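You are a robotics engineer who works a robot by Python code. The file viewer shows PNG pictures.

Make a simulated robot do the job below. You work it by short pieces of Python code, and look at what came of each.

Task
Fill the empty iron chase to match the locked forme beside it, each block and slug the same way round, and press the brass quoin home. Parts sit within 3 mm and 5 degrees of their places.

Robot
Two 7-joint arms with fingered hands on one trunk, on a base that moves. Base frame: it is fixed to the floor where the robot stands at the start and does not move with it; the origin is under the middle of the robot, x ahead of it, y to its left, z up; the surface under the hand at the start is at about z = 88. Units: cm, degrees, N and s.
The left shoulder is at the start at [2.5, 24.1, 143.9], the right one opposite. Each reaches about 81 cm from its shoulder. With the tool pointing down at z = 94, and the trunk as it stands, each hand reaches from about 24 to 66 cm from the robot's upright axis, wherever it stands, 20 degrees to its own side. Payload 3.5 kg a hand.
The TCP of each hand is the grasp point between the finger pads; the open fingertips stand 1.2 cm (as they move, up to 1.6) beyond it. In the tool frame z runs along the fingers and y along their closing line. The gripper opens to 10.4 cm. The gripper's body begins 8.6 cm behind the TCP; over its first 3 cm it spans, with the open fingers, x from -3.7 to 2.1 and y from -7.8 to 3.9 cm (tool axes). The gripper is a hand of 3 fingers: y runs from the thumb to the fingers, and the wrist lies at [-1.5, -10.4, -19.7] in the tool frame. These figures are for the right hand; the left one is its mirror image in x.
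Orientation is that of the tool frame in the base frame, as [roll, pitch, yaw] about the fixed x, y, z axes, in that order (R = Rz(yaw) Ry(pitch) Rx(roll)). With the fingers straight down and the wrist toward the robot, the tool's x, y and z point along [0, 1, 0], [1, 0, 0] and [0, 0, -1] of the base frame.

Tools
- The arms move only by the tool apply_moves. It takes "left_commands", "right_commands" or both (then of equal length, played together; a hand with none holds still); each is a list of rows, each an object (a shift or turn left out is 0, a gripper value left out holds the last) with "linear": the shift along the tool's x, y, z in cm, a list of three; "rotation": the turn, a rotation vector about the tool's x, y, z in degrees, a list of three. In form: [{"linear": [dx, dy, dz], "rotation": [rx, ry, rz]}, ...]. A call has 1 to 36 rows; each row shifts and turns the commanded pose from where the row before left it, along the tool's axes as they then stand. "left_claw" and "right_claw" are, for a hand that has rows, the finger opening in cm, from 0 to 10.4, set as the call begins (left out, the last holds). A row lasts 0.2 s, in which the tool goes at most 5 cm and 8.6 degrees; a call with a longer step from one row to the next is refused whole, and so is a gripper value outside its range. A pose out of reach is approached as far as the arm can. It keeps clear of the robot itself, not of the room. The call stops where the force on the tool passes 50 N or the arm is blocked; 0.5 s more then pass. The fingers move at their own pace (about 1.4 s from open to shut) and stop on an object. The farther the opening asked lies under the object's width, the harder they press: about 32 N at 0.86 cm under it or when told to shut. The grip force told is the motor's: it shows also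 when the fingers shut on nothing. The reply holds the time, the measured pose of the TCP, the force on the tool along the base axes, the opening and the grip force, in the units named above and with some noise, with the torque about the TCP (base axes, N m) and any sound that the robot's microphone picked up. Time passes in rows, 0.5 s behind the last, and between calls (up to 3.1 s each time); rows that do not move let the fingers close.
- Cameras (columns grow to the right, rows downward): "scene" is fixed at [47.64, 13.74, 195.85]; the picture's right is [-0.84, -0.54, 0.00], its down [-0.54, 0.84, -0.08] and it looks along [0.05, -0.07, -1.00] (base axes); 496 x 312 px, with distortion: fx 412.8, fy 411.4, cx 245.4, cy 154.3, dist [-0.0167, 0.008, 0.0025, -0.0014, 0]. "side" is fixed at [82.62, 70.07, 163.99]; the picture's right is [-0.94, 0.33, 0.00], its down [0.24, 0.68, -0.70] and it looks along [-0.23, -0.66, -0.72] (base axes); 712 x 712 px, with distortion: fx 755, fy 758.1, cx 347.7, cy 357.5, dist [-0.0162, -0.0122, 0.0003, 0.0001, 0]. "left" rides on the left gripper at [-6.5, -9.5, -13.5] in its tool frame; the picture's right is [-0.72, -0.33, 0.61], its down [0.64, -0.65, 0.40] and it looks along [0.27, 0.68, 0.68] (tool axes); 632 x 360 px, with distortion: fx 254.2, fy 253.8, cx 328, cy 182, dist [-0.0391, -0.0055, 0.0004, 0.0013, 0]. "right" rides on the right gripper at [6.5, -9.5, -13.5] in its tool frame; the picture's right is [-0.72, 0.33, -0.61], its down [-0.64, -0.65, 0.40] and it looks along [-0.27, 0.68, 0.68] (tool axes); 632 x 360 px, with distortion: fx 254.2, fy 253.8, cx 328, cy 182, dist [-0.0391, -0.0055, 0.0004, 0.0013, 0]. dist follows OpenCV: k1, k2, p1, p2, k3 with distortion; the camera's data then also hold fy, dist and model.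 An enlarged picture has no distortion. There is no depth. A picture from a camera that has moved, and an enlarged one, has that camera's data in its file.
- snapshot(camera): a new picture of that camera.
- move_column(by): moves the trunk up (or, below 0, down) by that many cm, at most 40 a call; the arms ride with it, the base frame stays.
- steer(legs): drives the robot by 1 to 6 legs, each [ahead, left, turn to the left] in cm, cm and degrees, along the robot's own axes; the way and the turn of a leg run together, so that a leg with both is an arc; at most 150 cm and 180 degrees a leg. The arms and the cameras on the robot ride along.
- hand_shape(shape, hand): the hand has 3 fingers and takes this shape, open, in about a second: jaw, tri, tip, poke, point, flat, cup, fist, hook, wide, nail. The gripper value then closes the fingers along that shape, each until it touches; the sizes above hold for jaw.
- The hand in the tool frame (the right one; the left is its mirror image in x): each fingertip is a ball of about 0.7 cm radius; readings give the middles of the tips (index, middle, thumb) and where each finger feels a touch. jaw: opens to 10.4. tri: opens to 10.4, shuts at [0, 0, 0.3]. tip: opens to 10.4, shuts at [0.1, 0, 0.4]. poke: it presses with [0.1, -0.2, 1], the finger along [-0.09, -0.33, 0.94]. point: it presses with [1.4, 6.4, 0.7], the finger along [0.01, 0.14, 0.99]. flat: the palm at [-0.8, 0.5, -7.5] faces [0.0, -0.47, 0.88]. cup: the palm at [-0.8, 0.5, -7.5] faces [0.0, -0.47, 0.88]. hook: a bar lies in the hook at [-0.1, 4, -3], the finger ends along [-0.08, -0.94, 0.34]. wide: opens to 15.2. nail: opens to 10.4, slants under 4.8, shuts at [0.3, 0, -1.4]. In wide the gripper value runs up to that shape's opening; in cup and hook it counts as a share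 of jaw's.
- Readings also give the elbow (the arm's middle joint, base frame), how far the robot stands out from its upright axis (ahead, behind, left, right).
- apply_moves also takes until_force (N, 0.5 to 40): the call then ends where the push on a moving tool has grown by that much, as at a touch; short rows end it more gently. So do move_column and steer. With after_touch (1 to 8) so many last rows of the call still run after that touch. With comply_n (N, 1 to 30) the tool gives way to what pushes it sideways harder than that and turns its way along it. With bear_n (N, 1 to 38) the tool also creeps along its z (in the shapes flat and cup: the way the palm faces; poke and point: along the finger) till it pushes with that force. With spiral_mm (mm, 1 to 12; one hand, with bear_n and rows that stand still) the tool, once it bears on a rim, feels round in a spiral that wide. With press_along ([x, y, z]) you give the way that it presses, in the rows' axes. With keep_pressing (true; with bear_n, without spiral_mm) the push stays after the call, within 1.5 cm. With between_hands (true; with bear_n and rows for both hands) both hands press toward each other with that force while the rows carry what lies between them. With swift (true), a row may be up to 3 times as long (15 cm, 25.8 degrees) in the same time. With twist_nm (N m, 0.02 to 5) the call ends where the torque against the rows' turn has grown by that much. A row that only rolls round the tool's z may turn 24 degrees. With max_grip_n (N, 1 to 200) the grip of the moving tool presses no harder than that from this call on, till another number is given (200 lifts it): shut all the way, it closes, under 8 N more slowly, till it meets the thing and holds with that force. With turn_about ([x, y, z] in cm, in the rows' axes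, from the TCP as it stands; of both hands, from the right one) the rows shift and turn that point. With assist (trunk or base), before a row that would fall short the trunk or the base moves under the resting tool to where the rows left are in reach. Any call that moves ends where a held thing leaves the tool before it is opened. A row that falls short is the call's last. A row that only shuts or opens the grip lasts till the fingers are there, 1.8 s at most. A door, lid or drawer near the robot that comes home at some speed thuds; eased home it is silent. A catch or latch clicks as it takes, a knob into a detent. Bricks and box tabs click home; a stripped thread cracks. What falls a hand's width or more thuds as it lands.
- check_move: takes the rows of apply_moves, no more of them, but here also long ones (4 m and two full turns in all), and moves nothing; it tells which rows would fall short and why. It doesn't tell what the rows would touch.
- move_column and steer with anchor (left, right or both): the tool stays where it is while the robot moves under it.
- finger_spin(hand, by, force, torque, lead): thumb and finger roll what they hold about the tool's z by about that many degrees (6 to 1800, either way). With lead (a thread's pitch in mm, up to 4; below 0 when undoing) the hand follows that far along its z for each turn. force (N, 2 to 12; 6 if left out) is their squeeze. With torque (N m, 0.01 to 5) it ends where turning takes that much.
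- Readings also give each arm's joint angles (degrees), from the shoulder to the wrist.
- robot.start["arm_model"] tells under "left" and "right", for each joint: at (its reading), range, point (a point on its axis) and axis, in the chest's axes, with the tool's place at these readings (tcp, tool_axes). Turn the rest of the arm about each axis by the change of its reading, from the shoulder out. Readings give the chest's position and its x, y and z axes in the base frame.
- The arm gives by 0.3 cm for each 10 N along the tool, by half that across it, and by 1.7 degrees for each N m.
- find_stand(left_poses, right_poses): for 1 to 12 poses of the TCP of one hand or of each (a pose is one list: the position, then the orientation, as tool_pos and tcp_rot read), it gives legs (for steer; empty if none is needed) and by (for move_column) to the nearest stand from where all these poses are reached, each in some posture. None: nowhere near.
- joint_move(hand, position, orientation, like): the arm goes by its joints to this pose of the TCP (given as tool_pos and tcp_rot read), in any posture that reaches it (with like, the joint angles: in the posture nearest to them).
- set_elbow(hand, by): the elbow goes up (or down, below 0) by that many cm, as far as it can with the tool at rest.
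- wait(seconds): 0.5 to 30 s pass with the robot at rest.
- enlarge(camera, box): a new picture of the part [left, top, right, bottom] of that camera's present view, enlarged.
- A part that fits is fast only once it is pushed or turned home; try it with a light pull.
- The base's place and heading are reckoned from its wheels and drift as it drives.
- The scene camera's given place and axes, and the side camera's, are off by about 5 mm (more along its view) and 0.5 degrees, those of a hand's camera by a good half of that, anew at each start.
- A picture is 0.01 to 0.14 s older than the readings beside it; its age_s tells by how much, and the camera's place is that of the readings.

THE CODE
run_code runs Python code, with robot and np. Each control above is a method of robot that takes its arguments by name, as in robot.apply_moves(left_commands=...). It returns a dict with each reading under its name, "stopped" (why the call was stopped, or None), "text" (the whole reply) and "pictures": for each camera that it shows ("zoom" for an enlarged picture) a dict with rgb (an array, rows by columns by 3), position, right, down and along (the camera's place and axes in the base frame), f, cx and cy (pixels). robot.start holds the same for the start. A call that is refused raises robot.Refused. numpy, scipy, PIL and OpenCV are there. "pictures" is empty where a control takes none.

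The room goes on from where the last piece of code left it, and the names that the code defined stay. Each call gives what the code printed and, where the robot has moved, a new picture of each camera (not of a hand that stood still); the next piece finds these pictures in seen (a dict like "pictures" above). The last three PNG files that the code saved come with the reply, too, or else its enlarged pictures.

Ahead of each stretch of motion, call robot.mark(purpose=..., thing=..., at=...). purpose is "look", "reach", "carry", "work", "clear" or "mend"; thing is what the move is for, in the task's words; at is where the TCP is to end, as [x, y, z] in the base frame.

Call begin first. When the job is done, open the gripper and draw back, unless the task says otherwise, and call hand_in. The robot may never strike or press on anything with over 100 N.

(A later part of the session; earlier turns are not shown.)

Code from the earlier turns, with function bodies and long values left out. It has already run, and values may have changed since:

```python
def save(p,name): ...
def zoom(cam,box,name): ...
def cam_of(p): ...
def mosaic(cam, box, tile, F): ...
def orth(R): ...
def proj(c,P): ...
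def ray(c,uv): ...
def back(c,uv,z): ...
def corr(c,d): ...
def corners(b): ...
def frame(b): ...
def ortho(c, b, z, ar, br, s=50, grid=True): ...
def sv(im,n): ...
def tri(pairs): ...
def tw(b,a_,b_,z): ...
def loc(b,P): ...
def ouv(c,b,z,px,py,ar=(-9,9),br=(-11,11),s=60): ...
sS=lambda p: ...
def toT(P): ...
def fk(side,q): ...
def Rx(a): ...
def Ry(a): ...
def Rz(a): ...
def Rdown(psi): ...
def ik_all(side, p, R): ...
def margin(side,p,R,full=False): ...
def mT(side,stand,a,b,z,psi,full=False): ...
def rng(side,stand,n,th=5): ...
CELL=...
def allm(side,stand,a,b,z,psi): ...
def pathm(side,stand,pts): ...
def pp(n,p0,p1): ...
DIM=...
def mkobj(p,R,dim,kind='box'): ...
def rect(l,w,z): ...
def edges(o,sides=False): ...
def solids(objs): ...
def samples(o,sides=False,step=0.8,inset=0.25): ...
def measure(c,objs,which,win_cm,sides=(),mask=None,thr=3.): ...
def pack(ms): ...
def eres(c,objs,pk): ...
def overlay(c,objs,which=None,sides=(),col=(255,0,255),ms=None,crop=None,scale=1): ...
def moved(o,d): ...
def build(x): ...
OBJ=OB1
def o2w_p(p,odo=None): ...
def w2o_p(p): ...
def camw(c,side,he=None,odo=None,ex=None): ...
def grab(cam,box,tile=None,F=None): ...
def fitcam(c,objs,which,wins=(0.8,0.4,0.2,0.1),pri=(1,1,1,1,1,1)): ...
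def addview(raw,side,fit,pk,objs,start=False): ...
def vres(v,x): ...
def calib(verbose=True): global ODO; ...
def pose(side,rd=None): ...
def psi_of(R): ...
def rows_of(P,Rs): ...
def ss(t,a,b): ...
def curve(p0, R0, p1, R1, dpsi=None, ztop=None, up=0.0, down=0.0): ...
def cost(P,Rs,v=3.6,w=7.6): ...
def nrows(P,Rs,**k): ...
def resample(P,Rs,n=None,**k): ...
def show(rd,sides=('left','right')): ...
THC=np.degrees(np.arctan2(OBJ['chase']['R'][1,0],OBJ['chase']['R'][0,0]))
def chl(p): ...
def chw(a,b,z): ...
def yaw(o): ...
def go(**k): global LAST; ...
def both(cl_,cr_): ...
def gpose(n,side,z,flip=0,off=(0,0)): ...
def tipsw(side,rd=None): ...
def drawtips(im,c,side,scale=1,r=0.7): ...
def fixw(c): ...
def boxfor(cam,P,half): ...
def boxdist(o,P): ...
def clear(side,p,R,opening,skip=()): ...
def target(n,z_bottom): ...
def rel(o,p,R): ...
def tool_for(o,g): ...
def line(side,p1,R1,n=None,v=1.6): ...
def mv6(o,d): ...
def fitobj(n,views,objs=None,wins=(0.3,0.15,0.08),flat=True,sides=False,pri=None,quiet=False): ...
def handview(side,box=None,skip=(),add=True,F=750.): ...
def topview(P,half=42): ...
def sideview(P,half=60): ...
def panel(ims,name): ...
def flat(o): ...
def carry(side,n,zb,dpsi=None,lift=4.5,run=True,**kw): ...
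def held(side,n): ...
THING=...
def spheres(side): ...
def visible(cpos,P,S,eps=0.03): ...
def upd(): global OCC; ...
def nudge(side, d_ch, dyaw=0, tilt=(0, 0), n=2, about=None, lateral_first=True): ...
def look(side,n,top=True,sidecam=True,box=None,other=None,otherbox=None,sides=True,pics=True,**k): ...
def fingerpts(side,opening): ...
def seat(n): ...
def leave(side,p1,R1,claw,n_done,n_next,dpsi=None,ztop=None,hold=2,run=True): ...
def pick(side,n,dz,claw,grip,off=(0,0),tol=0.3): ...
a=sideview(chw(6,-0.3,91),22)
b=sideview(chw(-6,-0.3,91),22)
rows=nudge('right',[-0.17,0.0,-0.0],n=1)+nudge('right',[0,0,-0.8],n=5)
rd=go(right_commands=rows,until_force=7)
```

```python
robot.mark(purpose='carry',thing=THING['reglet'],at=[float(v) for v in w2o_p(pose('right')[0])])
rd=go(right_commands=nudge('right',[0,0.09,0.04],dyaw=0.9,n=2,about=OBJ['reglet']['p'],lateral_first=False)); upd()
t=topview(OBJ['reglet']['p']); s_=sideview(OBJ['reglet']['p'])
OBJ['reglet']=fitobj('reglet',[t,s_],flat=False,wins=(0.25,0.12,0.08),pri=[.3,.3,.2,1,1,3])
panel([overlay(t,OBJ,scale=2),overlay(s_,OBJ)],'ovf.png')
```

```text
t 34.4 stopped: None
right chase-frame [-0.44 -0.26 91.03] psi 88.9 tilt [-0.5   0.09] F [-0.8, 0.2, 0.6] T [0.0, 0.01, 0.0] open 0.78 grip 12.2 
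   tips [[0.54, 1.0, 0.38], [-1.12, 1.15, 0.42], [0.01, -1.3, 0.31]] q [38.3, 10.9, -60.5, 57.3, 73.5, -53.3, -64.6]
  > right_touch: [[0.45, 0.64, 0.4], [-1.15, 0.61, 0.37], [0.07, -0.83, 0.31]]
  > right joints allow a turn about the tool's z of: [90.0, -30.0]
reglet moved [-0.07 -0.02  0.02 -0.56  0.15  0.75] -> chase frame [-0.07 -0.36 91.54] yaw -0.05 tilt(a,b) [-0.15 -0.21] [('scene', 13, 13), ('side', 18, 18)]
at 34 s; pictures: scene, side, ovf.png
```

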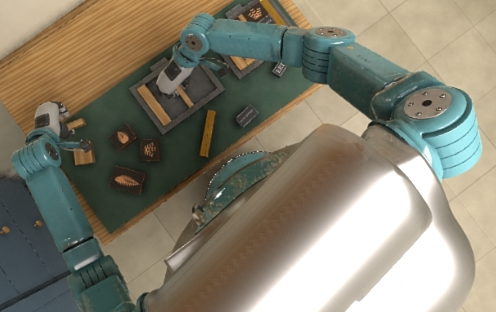

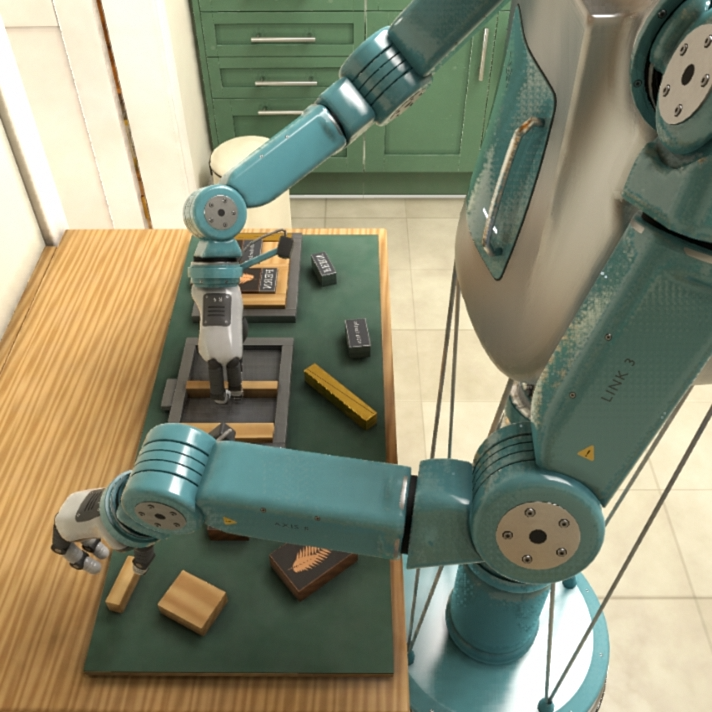

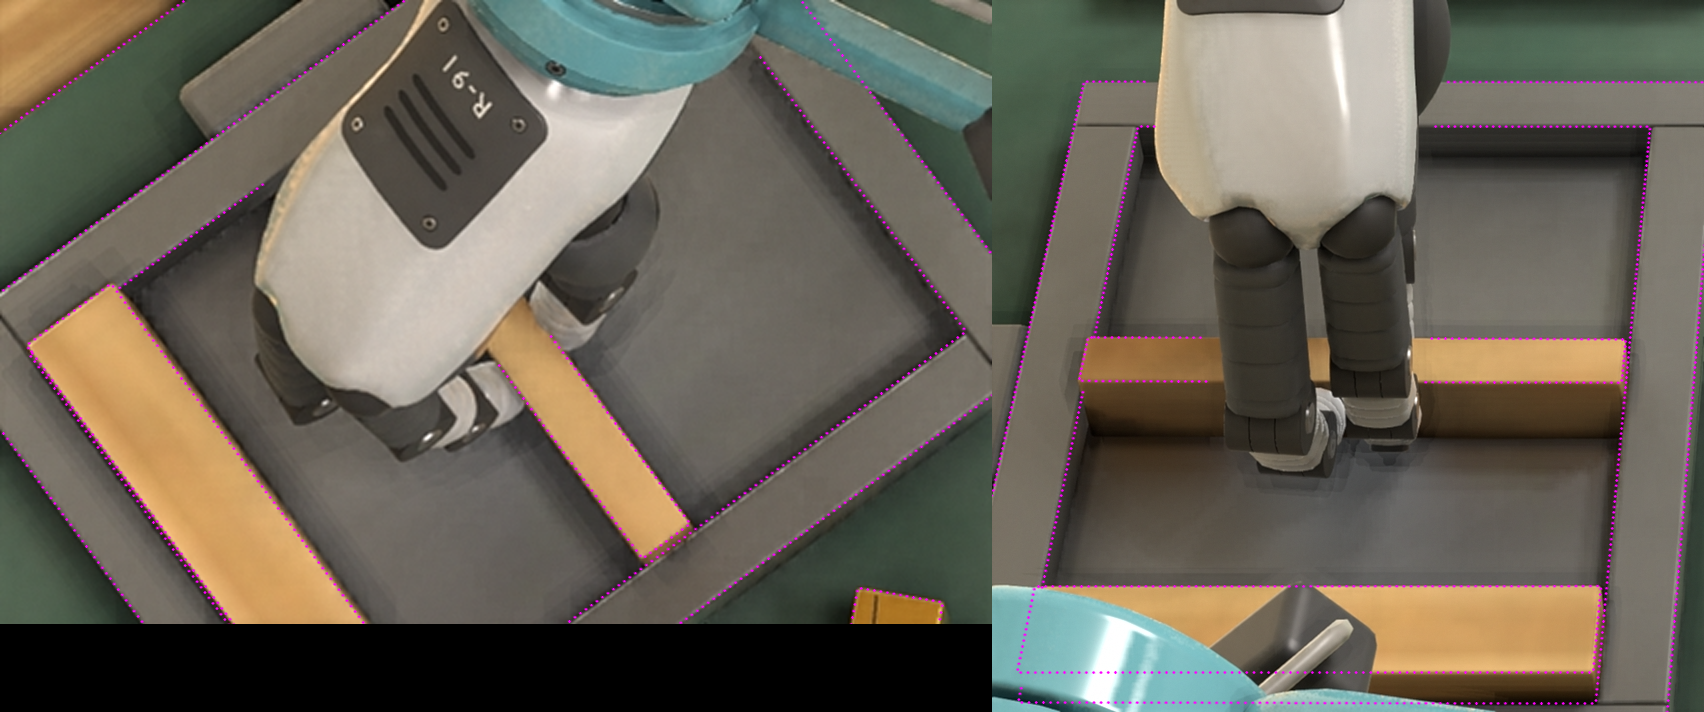

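```python
rd=go(right_commands=nudge('right',[0.02,0.15,0.0],n=1,lateral_first=False)); upd()
t=topview(OBJ['reglet']['p']); s_=sideview(OBJ['reglet']['p'])
OBJ['reglet']=fitobj('reglet',[t,s_],flat=False,wins=(0.25,0.12,0.08),pri=[.3,.3,.2,1,1,3])
calib(False)
p1,R1=gpose('fslug','right',95.3); print(psi_of(R1)-THC, clear('right',gpose('fslug','right',OBJ['fslug']['p'][2]-0.05)[0],R1,6.8))
rows=leave('right',p1,R1,6.8,'reglet','fslug',dpsi=-160,run=False); print(len(rows),robot.check_move(right_commands=rows)['text'])
```

```text
t 34.8 stopped: None
right chase-frame [-0.27  0.01 91.08] psi 88.9 tilt [-0.5   0.09] F [-0.3, -0.3, 0.3] T [-0.02, 0.02, -0.01] open 0.78 grip 12.2 
   tips [[0.54, 1.0, 0.38], [-1.12, 1.15, 0.42], [-0.13, -1.33, 0.27]] q [38.4, 10.4, -60.5, 56.9, 73.5, -53.3, -64.6]
  > right_touch: [[0.53, 0.58, 0.42], [-1.18, 0.54, 0.37], [-0.02, -0.7, 0.31]]
  > right joints allow a turn about the tool's z of: [90.0, -30.0]
reglet moved [ 0.11  0.19 -0.03  0.06  0.3   0.93] -> chase frame [-0.03 -0.15 91.52] yaw 0.87 tilt(a,b) [ 0.15 -0.16] [('scene', 14, 14), ('side', 18, 18)]
HE L [ 0.05 -0.19  0.35 -0.29  0.2  -0.35] R [ 0.1   0.08  0.14 -0.2   0.11 -0.08] ODO [-0.3   0.12 -0.13 -0.14] +- [0.03 0.04 0.17 0.07]
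-70.13487722468076 {'fslug': 0.55}
28 every row is in reach
right fingertips at the last pose, as now bent (base frame): [[56.6, -18.4, 95.0], [55.0, -18.5, 95.0], [56.0, -16.1, 95.1]]
at 35 s; pictures: scene, side, 222_zoom.png, 223_zoom.png
```

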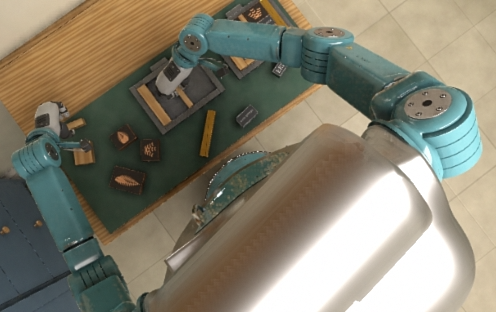

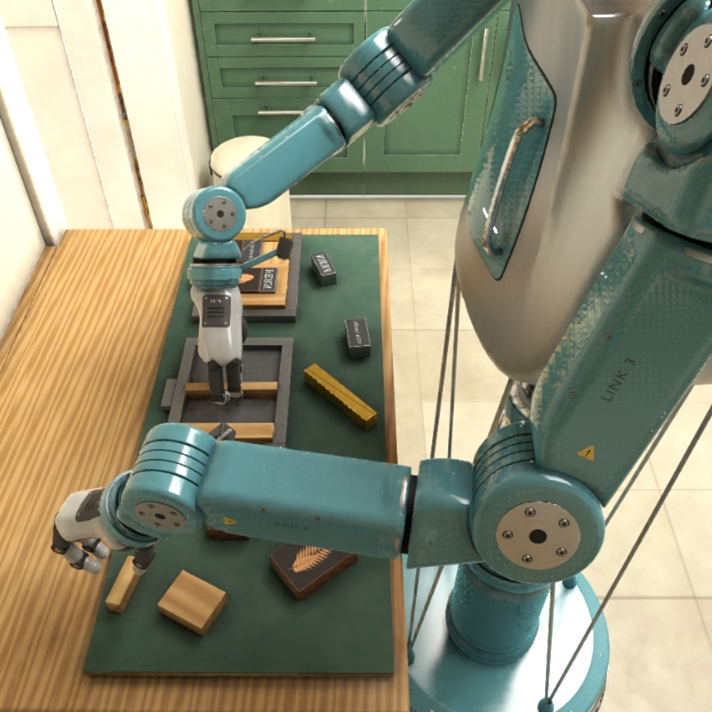

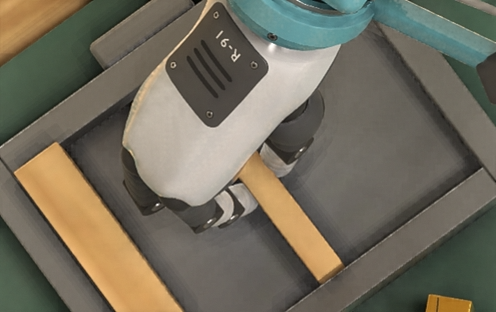

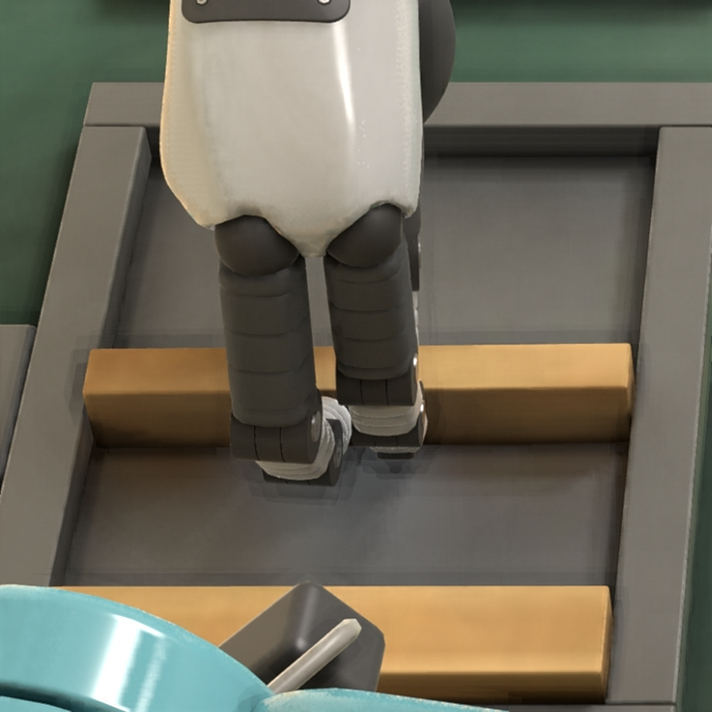

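```python
rd=go(right_commands=nudge('right',[0.0,-0.11,0.0],dyaw=-0.3,n=1,about=OBJ['reglet']['p'],lateral_first=False)); upd()
t=topview(OBJ['reglet']['p']); s_=sideview(OBJ['reglet']['p'])
OBJ['reglet']=fitobj('reglet',[t,s_],flat=False,wins=(0.25,0.12,0.08),pri=[.3,.3,.2,1,1,3])
panel([overlay(t,OBJ,scale=2),overlay(s_,OBJ)],'ovf.png')
```

```text
t 35.3 stopped: None
right chase-frame [-0.27 -0.23 91.11] psi 88.9 tilt [-0.5   0.09] F [-1.2, 0.0, -0.5] T [0.0, 0.0, -0.02] open 0.78 grip 12.3 
   tips [[0.54, 1.0, 0.38], [-1.12, 1.15, 0.42], [-0.13, -1.33, 0.27]] q [38.4, 10.6, -60.5, 57.0, 73.5, -53.3, -64.7]
  > right_touch: [[0.5, 0.58, 0.41], [-1.13, 0.6, 0.47], [-0.08, -0.86, 0.26]]
  > right joints allow a turn about the tool's z of: [90.0, -30.0]
reglet moved [ 0.03 -0.05  0.04 -0.05 -0.2  -0.18] -> chase frame [ 0.01 -0.18 91.56] yaw 0.69 tilt(a,b) [-0.05 -0.18] [('scene', 14, 15), ('side', 18, 18)]
at 35 s; pictures: scene, side, ovf.png
```

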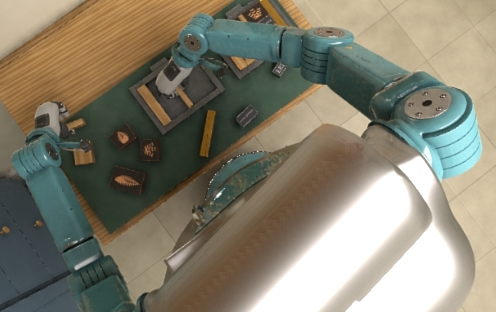

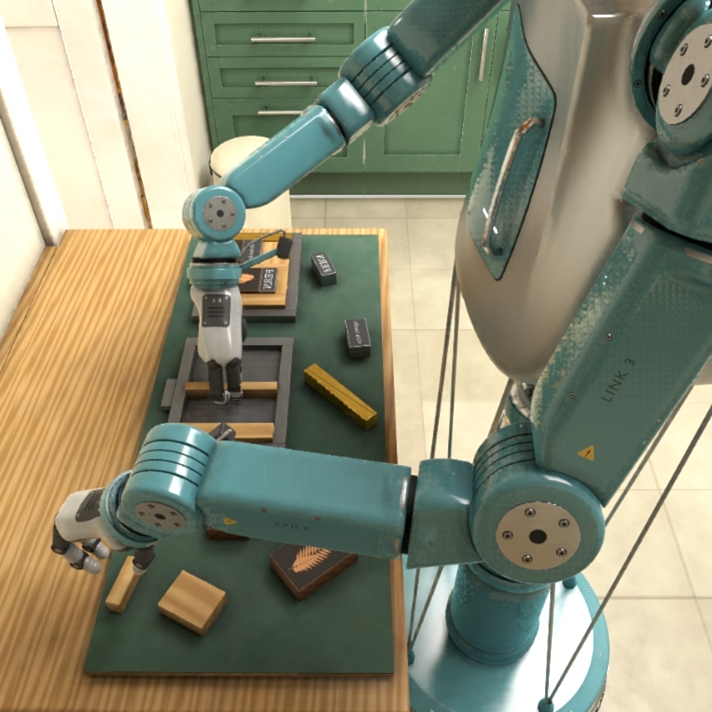

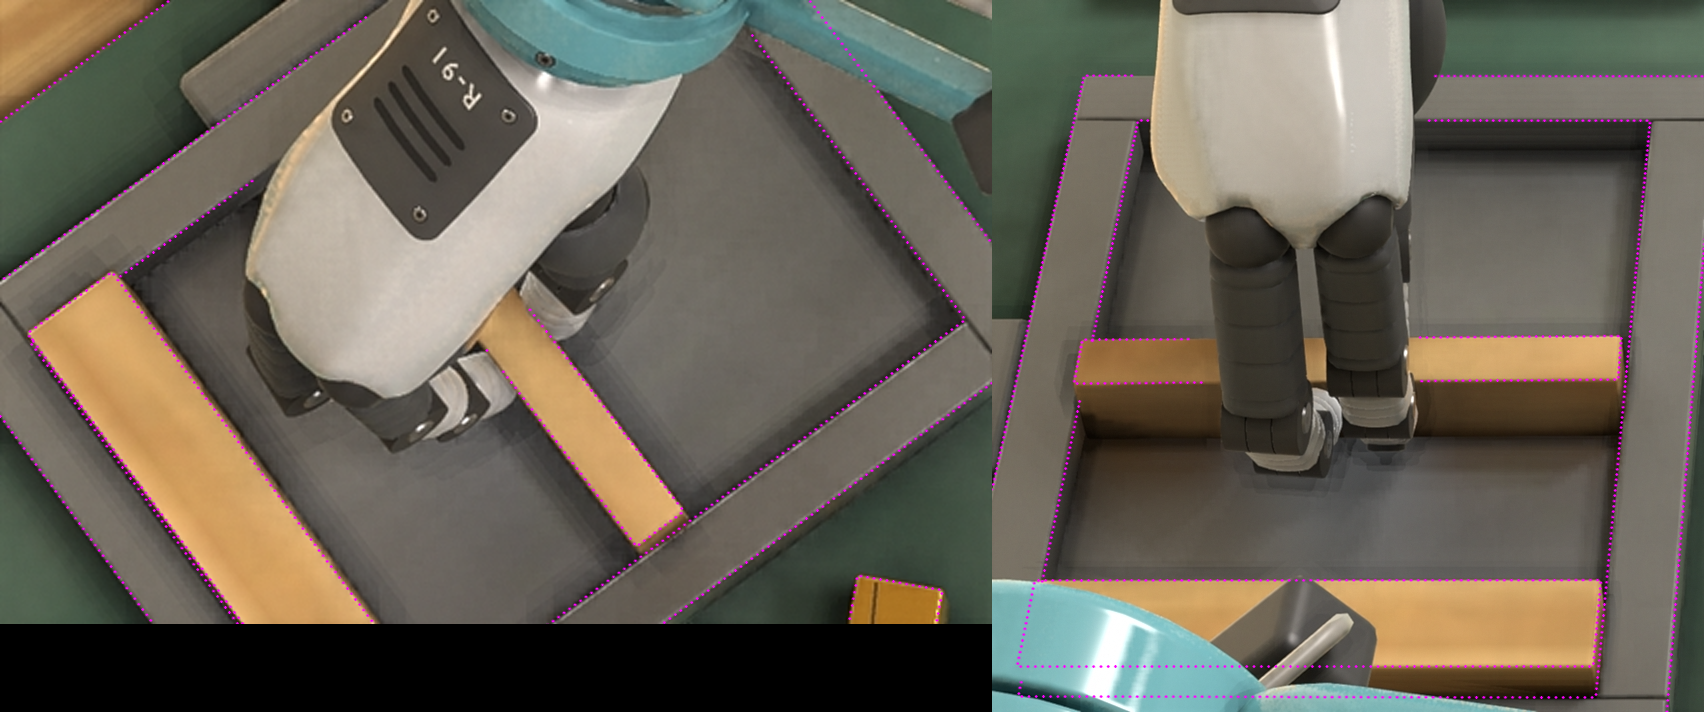

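```python
rd=go(right_commands=nudge('right',[0.0,-0.13,0.0],dyaw=-0.6,n=1,about=OBJ['reglet']['p'],lateral_first=False)); upd()
t=topview(OBJ['reglet']['p']); s_=sideview(OBJ['reglet']['p'])
OBJ['reglet']=fitobj('reglet',[t,s_],flat=False,wins=(0.25,0.12,0.08),pri=[.3,.3,.2,1,1,3])
panel([overlay(t,OBJ,scale=2),overlay(s_,OBJ)],'ovf.png')
```

```text
t 35.8 stopped: None
right chase-frame [-0.33 -0.41 91.12] psi 88.5 tilt [-0.5   0.09] F [0.0, -0.2, -0.5] T [0.02, 0.05, -0.01] open 0.78 grip 12.1 
   tips [[0.54, 1.0, 0.38], [-1.12, 1.15, 0.42], [-0.13, -1.33, 0.27]] q [38.2, 11.0, -60.5, 57.7, 73.2, -53.1, -63.9]
  > right_touch: [[0.52, 0.59, 0.43], [-1.12, 0.58, 0.41], [0.02, -0.81, 0.25]]
  > right joints allow a turn about the tool's z of: [90.0, -30.0]
reglet moved [-0.09 -0.12 -0.01 -0.05 -0.01 -0.34] -> chase frame [-0.03 -0.33 91.55] yaw 0.35 tilt(a,b) [-0.08 -0.14] [('scene', 14, 15), ('side', 18, 18)]
at 36 s; pictures: scene, side, ovf.png
```

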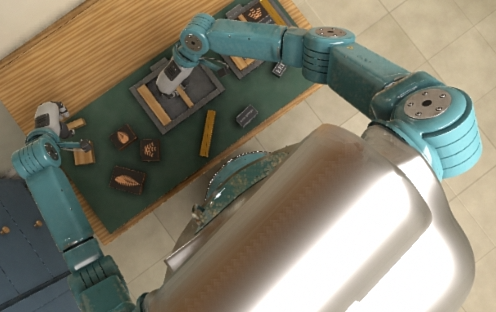

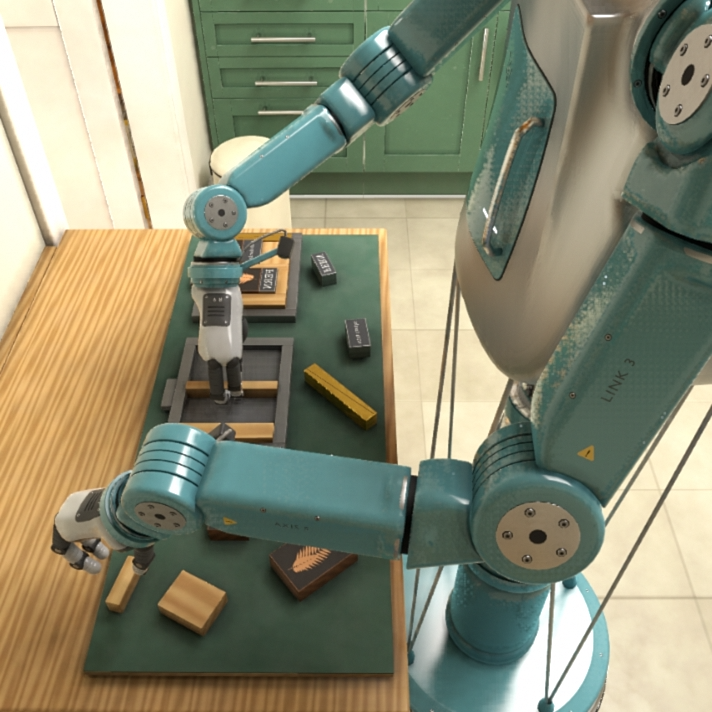

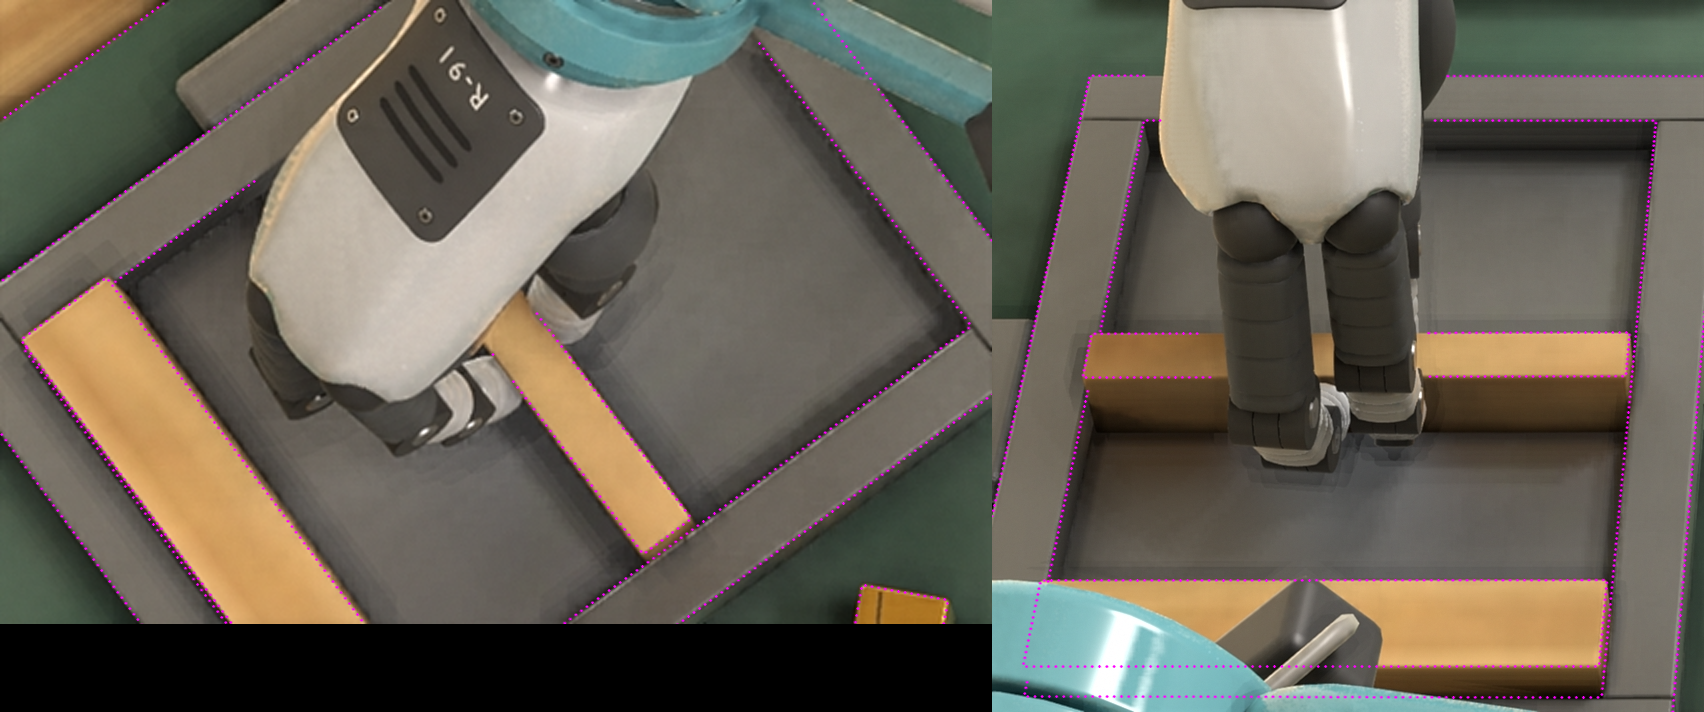

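```python
seat('reglet')
rd=leave('right',p1,R1,6.8,'reglet','fslug',dpsi=-160); upd()
t=topview(chw(0,3,91.5),48); s_=sideview(chw(0,2,91.5),65)
for n in ('reglet','wide'): OBJ[n]=fitobj(n,[t,s_],flat=False,wins=(0.2,0.1,0.08),pri=[.3,.3,.2,.5,.5,3]); seat(n)
panel([overlay(t,OBJ,scale=2),overlay(s_,OBJ)],'ovf.png')
cl=handview('left',[240,0,632,360]); calib()
sv(drawtips(overlay(cl,OBJ),cl,'left'),'ovl.png')
```

```text
t 43.2 stopped: None
right chase-frame [-11.12 -25.23  95.19] psi -70.3 tilt [ 0.3 -0. ] F [-0.5, -0.5, -0.7] T [-0.02, 0.0, -0.01] open 7.02 grip 0.0 
   tips [[0.65, 3.91, 0.37], [-1.22, 4.05, 0.3], [-0.01, -4.22, 0.32]] q [-9.0, 9.0, -21.3, 110.9, -32.7, -98.7, 88.1]
  > right joints allow a turn about the tool's z of: [30.0, -120.0]
err [ 0.03  0.17 -0.11]
reglet moved [-0.01 -0.01 -0.01 -0.06 -0.02  0.11] -> chase frame [-0.03 -0.34 91.53] yaw 0.47 tilt(a,b) [-0.03  0.05] [('scene', 30, 30), ('side', 30, 30)]
wide moved [-0.   -0.02 -0.03 -0.17 -0.25  0.27] -> chase frame [-0.04  7.18 91.52] yaw 0.46 tilt(a,b) [-0.36 -0.01] [('scene', 25, 30), ('side', 22, 22)]
left 8 (1225, 1321, 3)
left fit [ 0.    0.23  0.15 -0.29 -0.18  0.09] 79 med 0.012 inl 0.89
HE L [ 0.04 -0.18  0.37 -0.31  0.19 -0.37] R [ 0.1   0.08  0.13 -0.18  0.09 -0.1 ] ODO [-0.31  0.12 -0.13 -0.11] +- [0.03 0.04 0.17 0.06]
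   left [-0.06 -0.01 -0.02  0.03  0.02 -0.12]
   left [ 0.02 -0.08  0.08  0.17  0.17 -0.03]
   left [ 0.13  0.    0.05  0.13  0.13 -0.05]
   right [-0.13  0.    0.11 -0.09 -0.2  -0.03]
   right [ 0.12 -0.04 -0.17  0.03  0.12 -0.03]
   right [ 0.01  0.06  0.05  0.15  0.14 -0.06]
   right [ 0.08 -0.08 -0.03  0.01  0.13 -0.05]
   left [-0.01 -0.19 -0.14  0.29  0.18 -0.09]
at 43 s; pictures: scene, right, side, ovf.png, ovl.png
```

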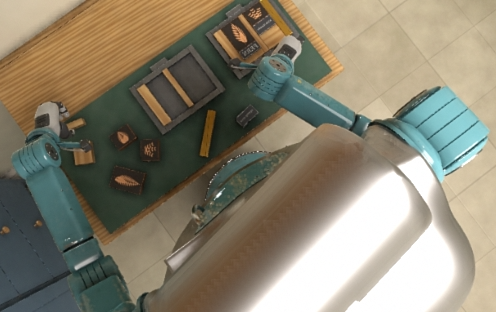

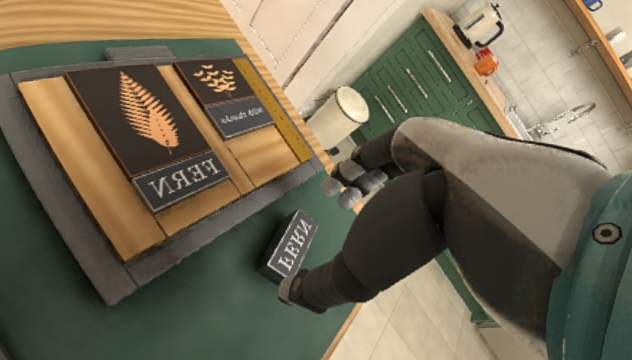

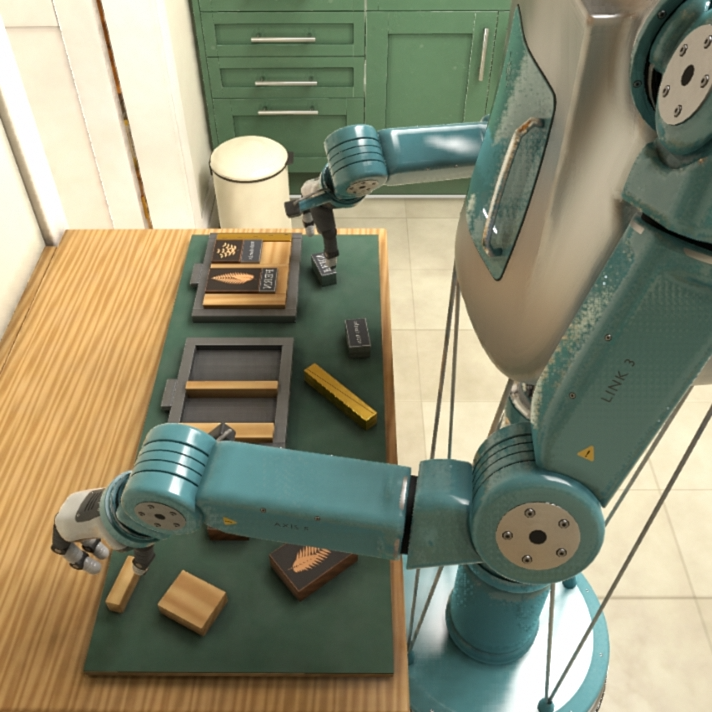

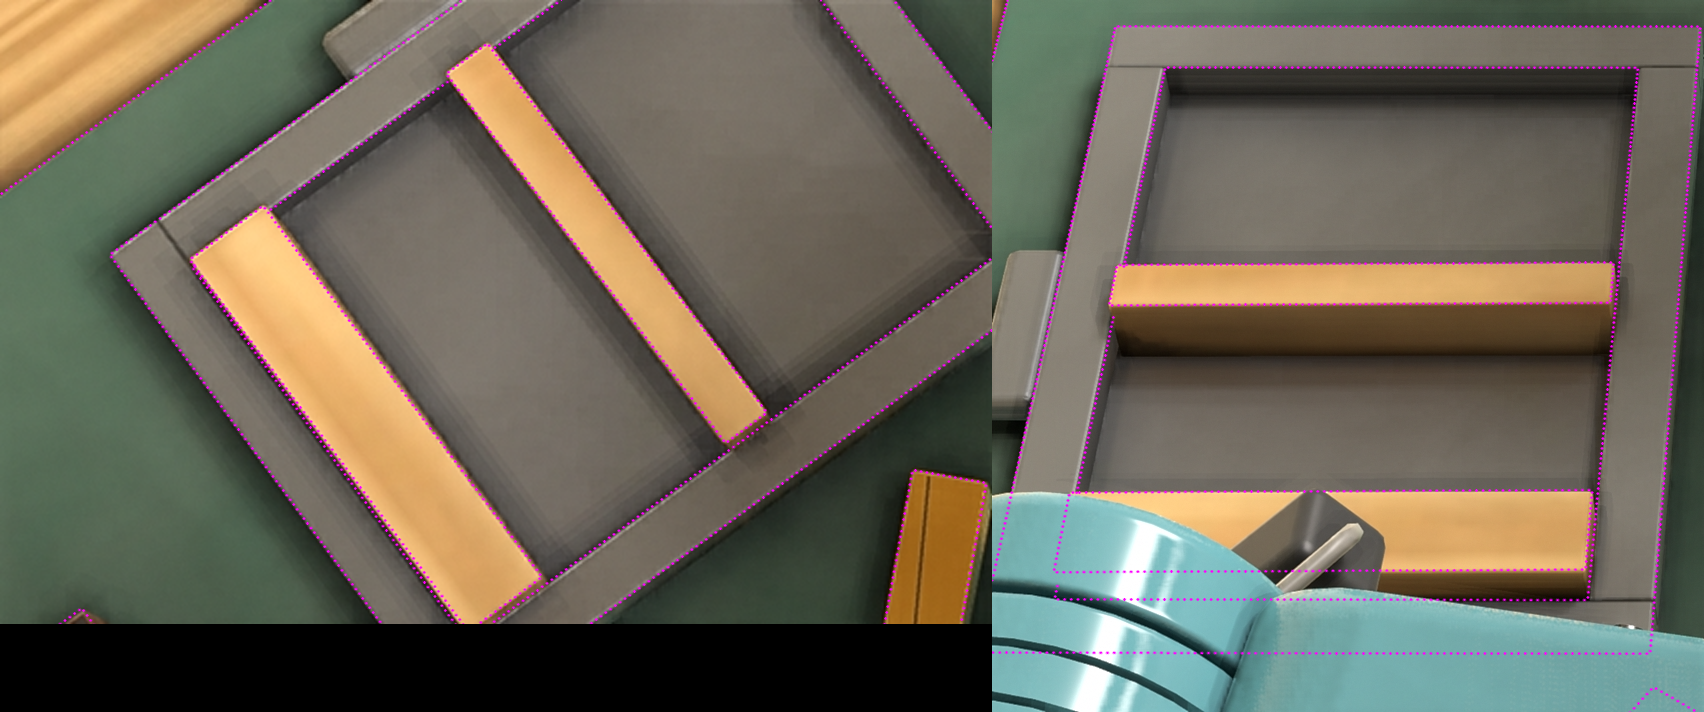

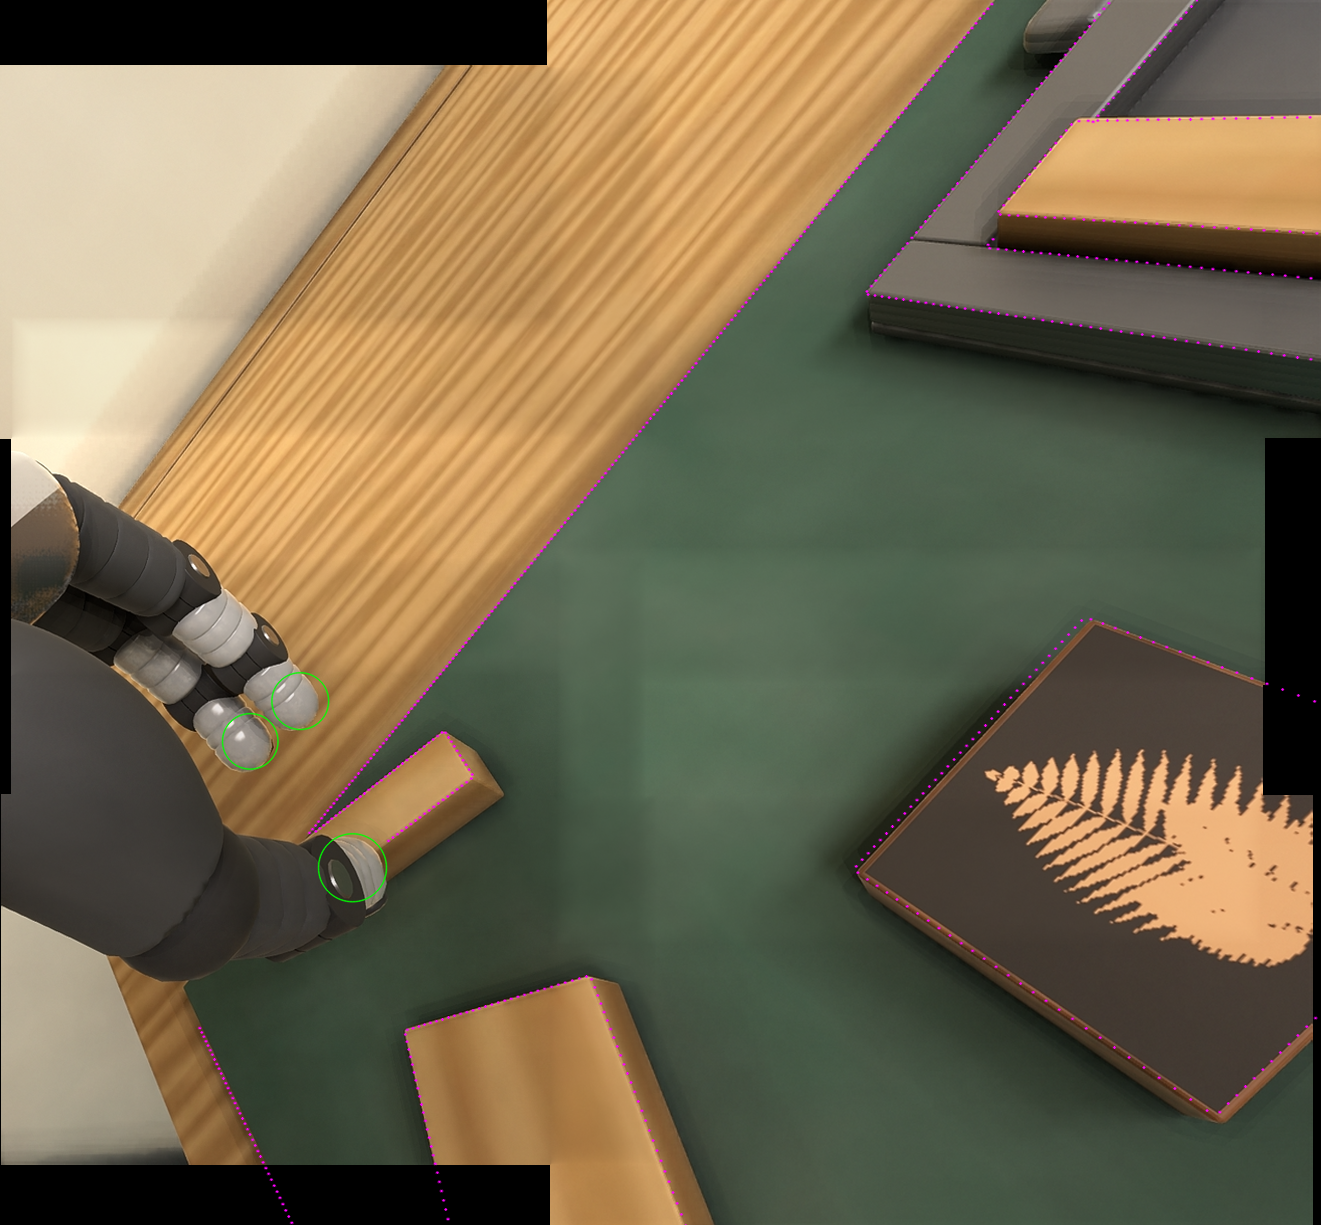

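```python
ok=pick('left','short',0.03,2.8,12)
if ok: V=look('left','short',sidecam=False,pri=[.3,.3,.1,2,2,5],box=[240,0,632,360])
```

```text
room {'short': 0.55, 'square': 1.47}
t 45.3 stopped: None
left chase-frame [ 8.34 27.08 91.06] psi -13.8 tilt [ 0.08 -0.06] F [0.2, -0.9, -0.1] T [0.01, -0.03, 0.01] open 2.74 grip 0.0 
   tips [[-0.54, 2.11, 0.38], [1.11, 2.21, 0.37], [-0.02, -2.18, 0.33]] q [17.6, 17.5, -15.0, 70.1, 26.3, -46.4, -9.1]
  > left joints allow a turn about the tool's z of: [50.0, -100.0]
err [ 0.11  0.23 -0.11]
t 46.4 stopped: None
left chase-frame [ 8.34 27.08 91.07] psi -13.8 tilt [ 0.08 -0.06] F [-0.1, 0.5, 0.1] T [0.0, 0.0, -0.03] open 0.98 grip 11.8 
   tips [[-0.67, 1.29, 0.35], [1.13, 1.17, 0.48], [-0.04, -1.37, 0.35]] q [17.6, 17.5, -15.0, 70.1, 26.3, -46.4, -9.1]
  > left_mean force: [0.12, 0.12, 0.05]
  > left_touch: [[-0.6, 0.71, 0.33], [0.98, 0.77, 0.42], [0.01, -0.82, 0.31]]
  > right_mean force: [-0.02, 0.19, 0.07]
  > left joints allow a turn about the tool's z of: [50.0, -100.0]
left 8 (1225, 1321, 3)
left fit [-0.04  0.11  0.13 -0.18 -0.29  0.13] 47 med 0.013 inl 0.89
short moved [-0.    0.02  0.01 -0.86 -1.03  2.59] -> chase frame [ 8.34 27.03 91.15] yaw -11.25 tilt(a,b) [-1.27  0.43] [('left', 11, 15), ('scene', 15, 15)]
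in hand [-0.04  0.02 -0.08]
at 46 s; pictures: scene, left, side, ovl.png, ovf.png
```

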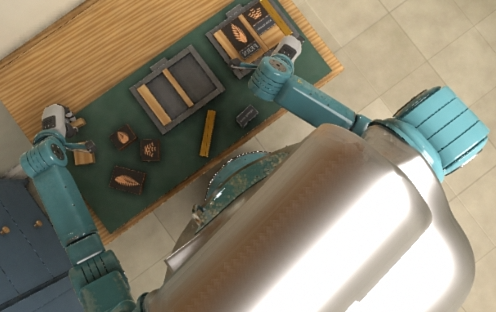

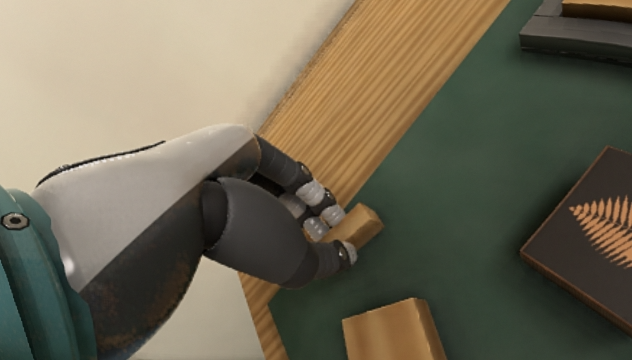

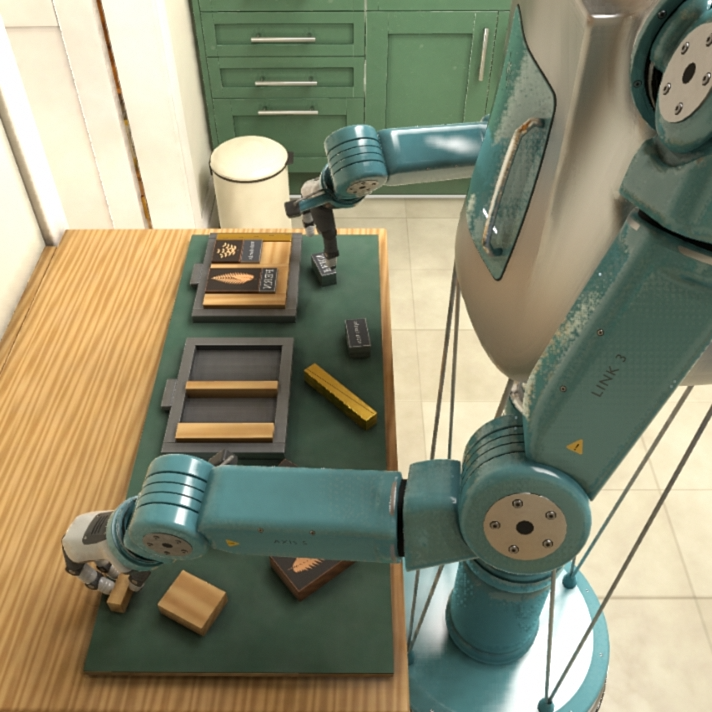

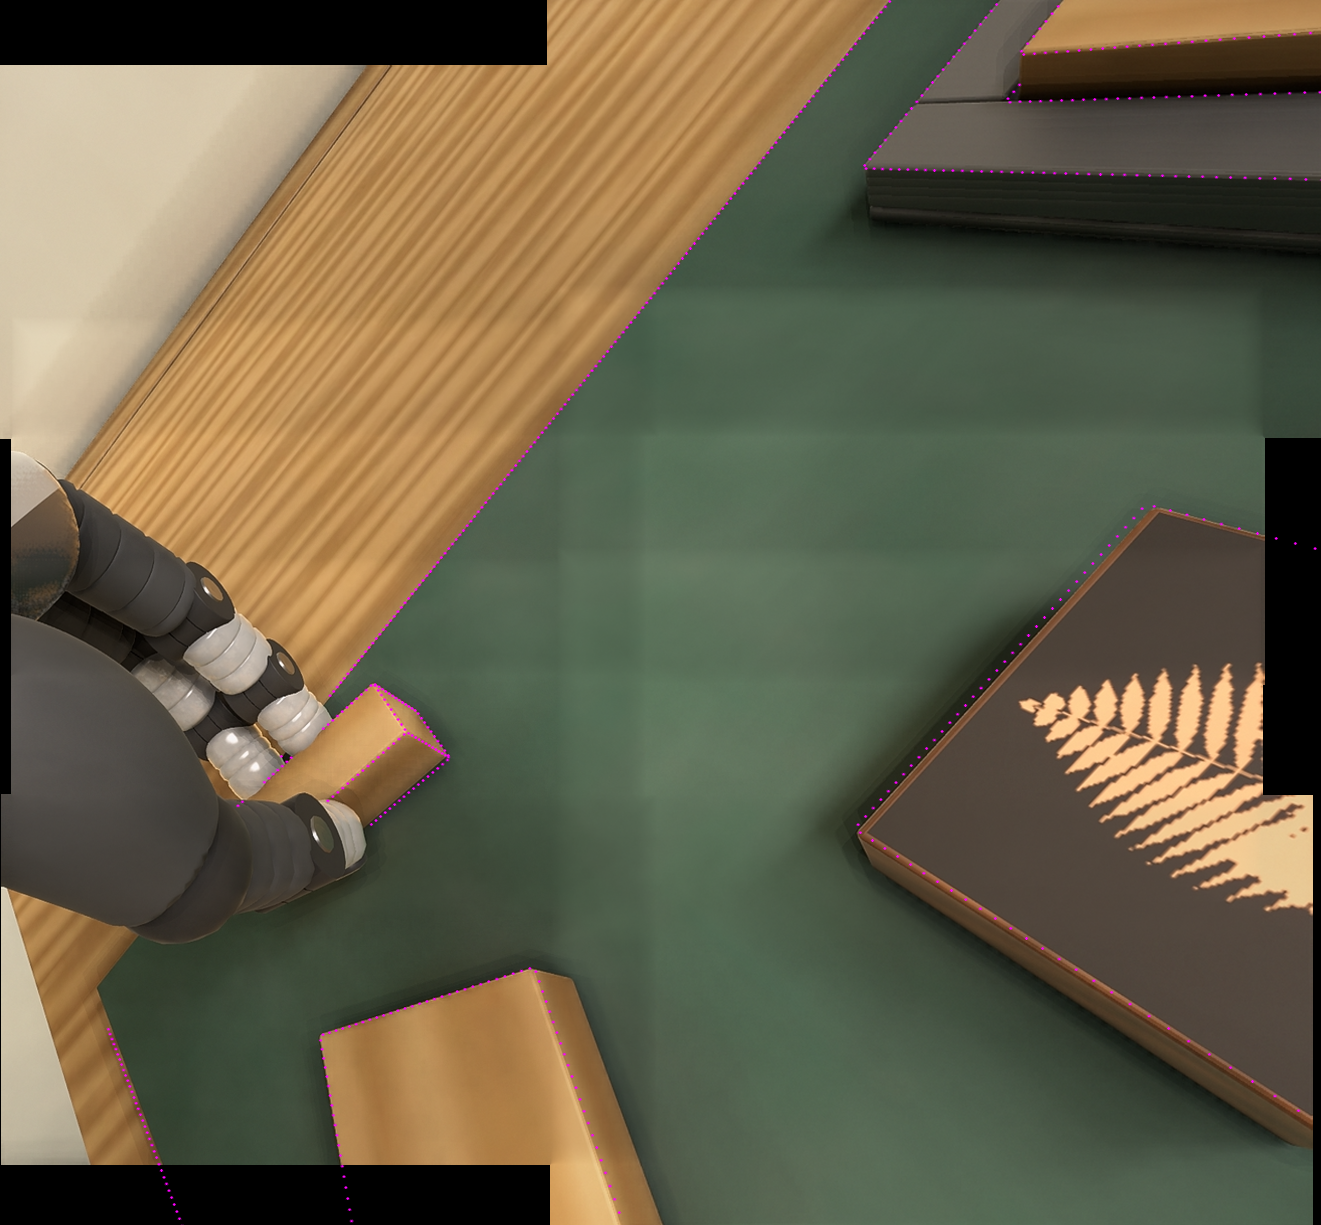

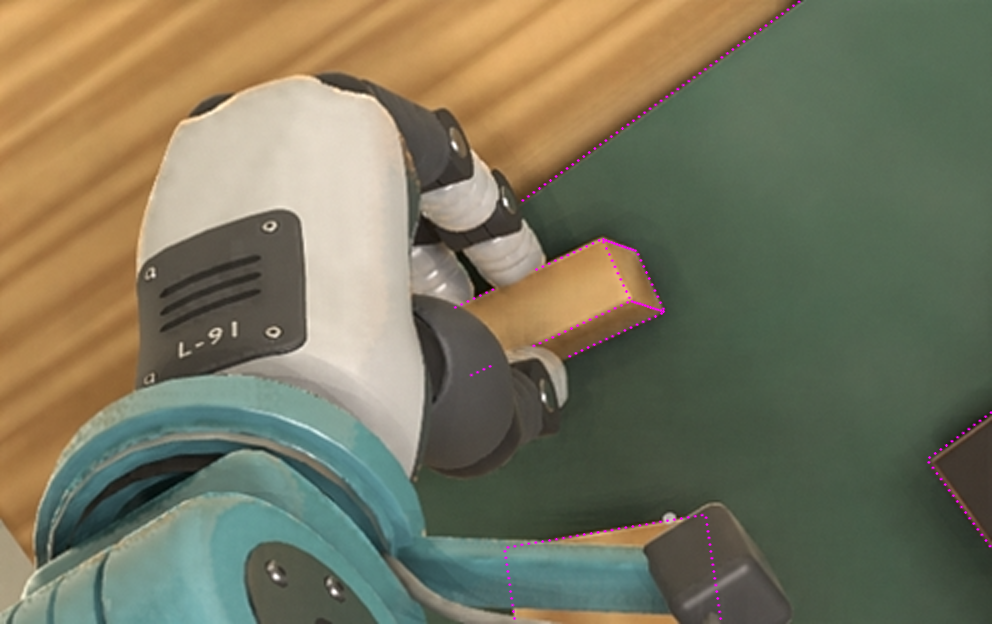

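```python
fitcam0=fitcam
def fitcam(c,objs,which,**k): return fitcam0(c,objs,[n for n in which if n!='spare'],**k)
CELL['short']=(-4.95,3.13)
rd=carry('left','short',91.95,lift=4.6)
V=look('left','short',box=[240,0,632,360])
```

```text
t 49.6 stopped: None
left chase-frame [-5.12  3.02 93.86] psi -3.0 tilt [-0.21 -0.24] F [-0.3, -0.1, -1.4] T [0.01, -0.03, 0.0] open 0.97 grip 12.1 
   tips [[-0.67, 1.29, 0.35], [1.19, 1.16, 0.45], [-0.04, -1.37, 0.35]] q [8.7, 6.6, -49.9, 94.9, -17.6, -70.0, 51.1]
  > left_touch: [[-0.59, 0.79, 0.36], [1.1, 0.65, 0.38], [-0.03, -0.81, 0.29]]
  > left joints allow a turn about the tool's z of: [160.0, -20.0]
err [-0.19 -0.09 -0.01]
left 8 (1225, 1321, 3)
left fit [-0.1  -0.02 -0.08  0.04 -0.07 -0.07] 253 med 0.015 inl 0.94
short moved [0.07 0.09 0.1  0.62 2.3  1.37] -> chase frame [-5.06  3.08 94.04] yaw 0.93 tilt(a,b) [1.25 0.67] [('left', 13, 16), ('scene', 7, 7), ('side', 18, 23)]
in hand [ 0.07  0.05 -0.18]
at 50 s; pictures: scene, left, side, ovl.png, ovf.png
```

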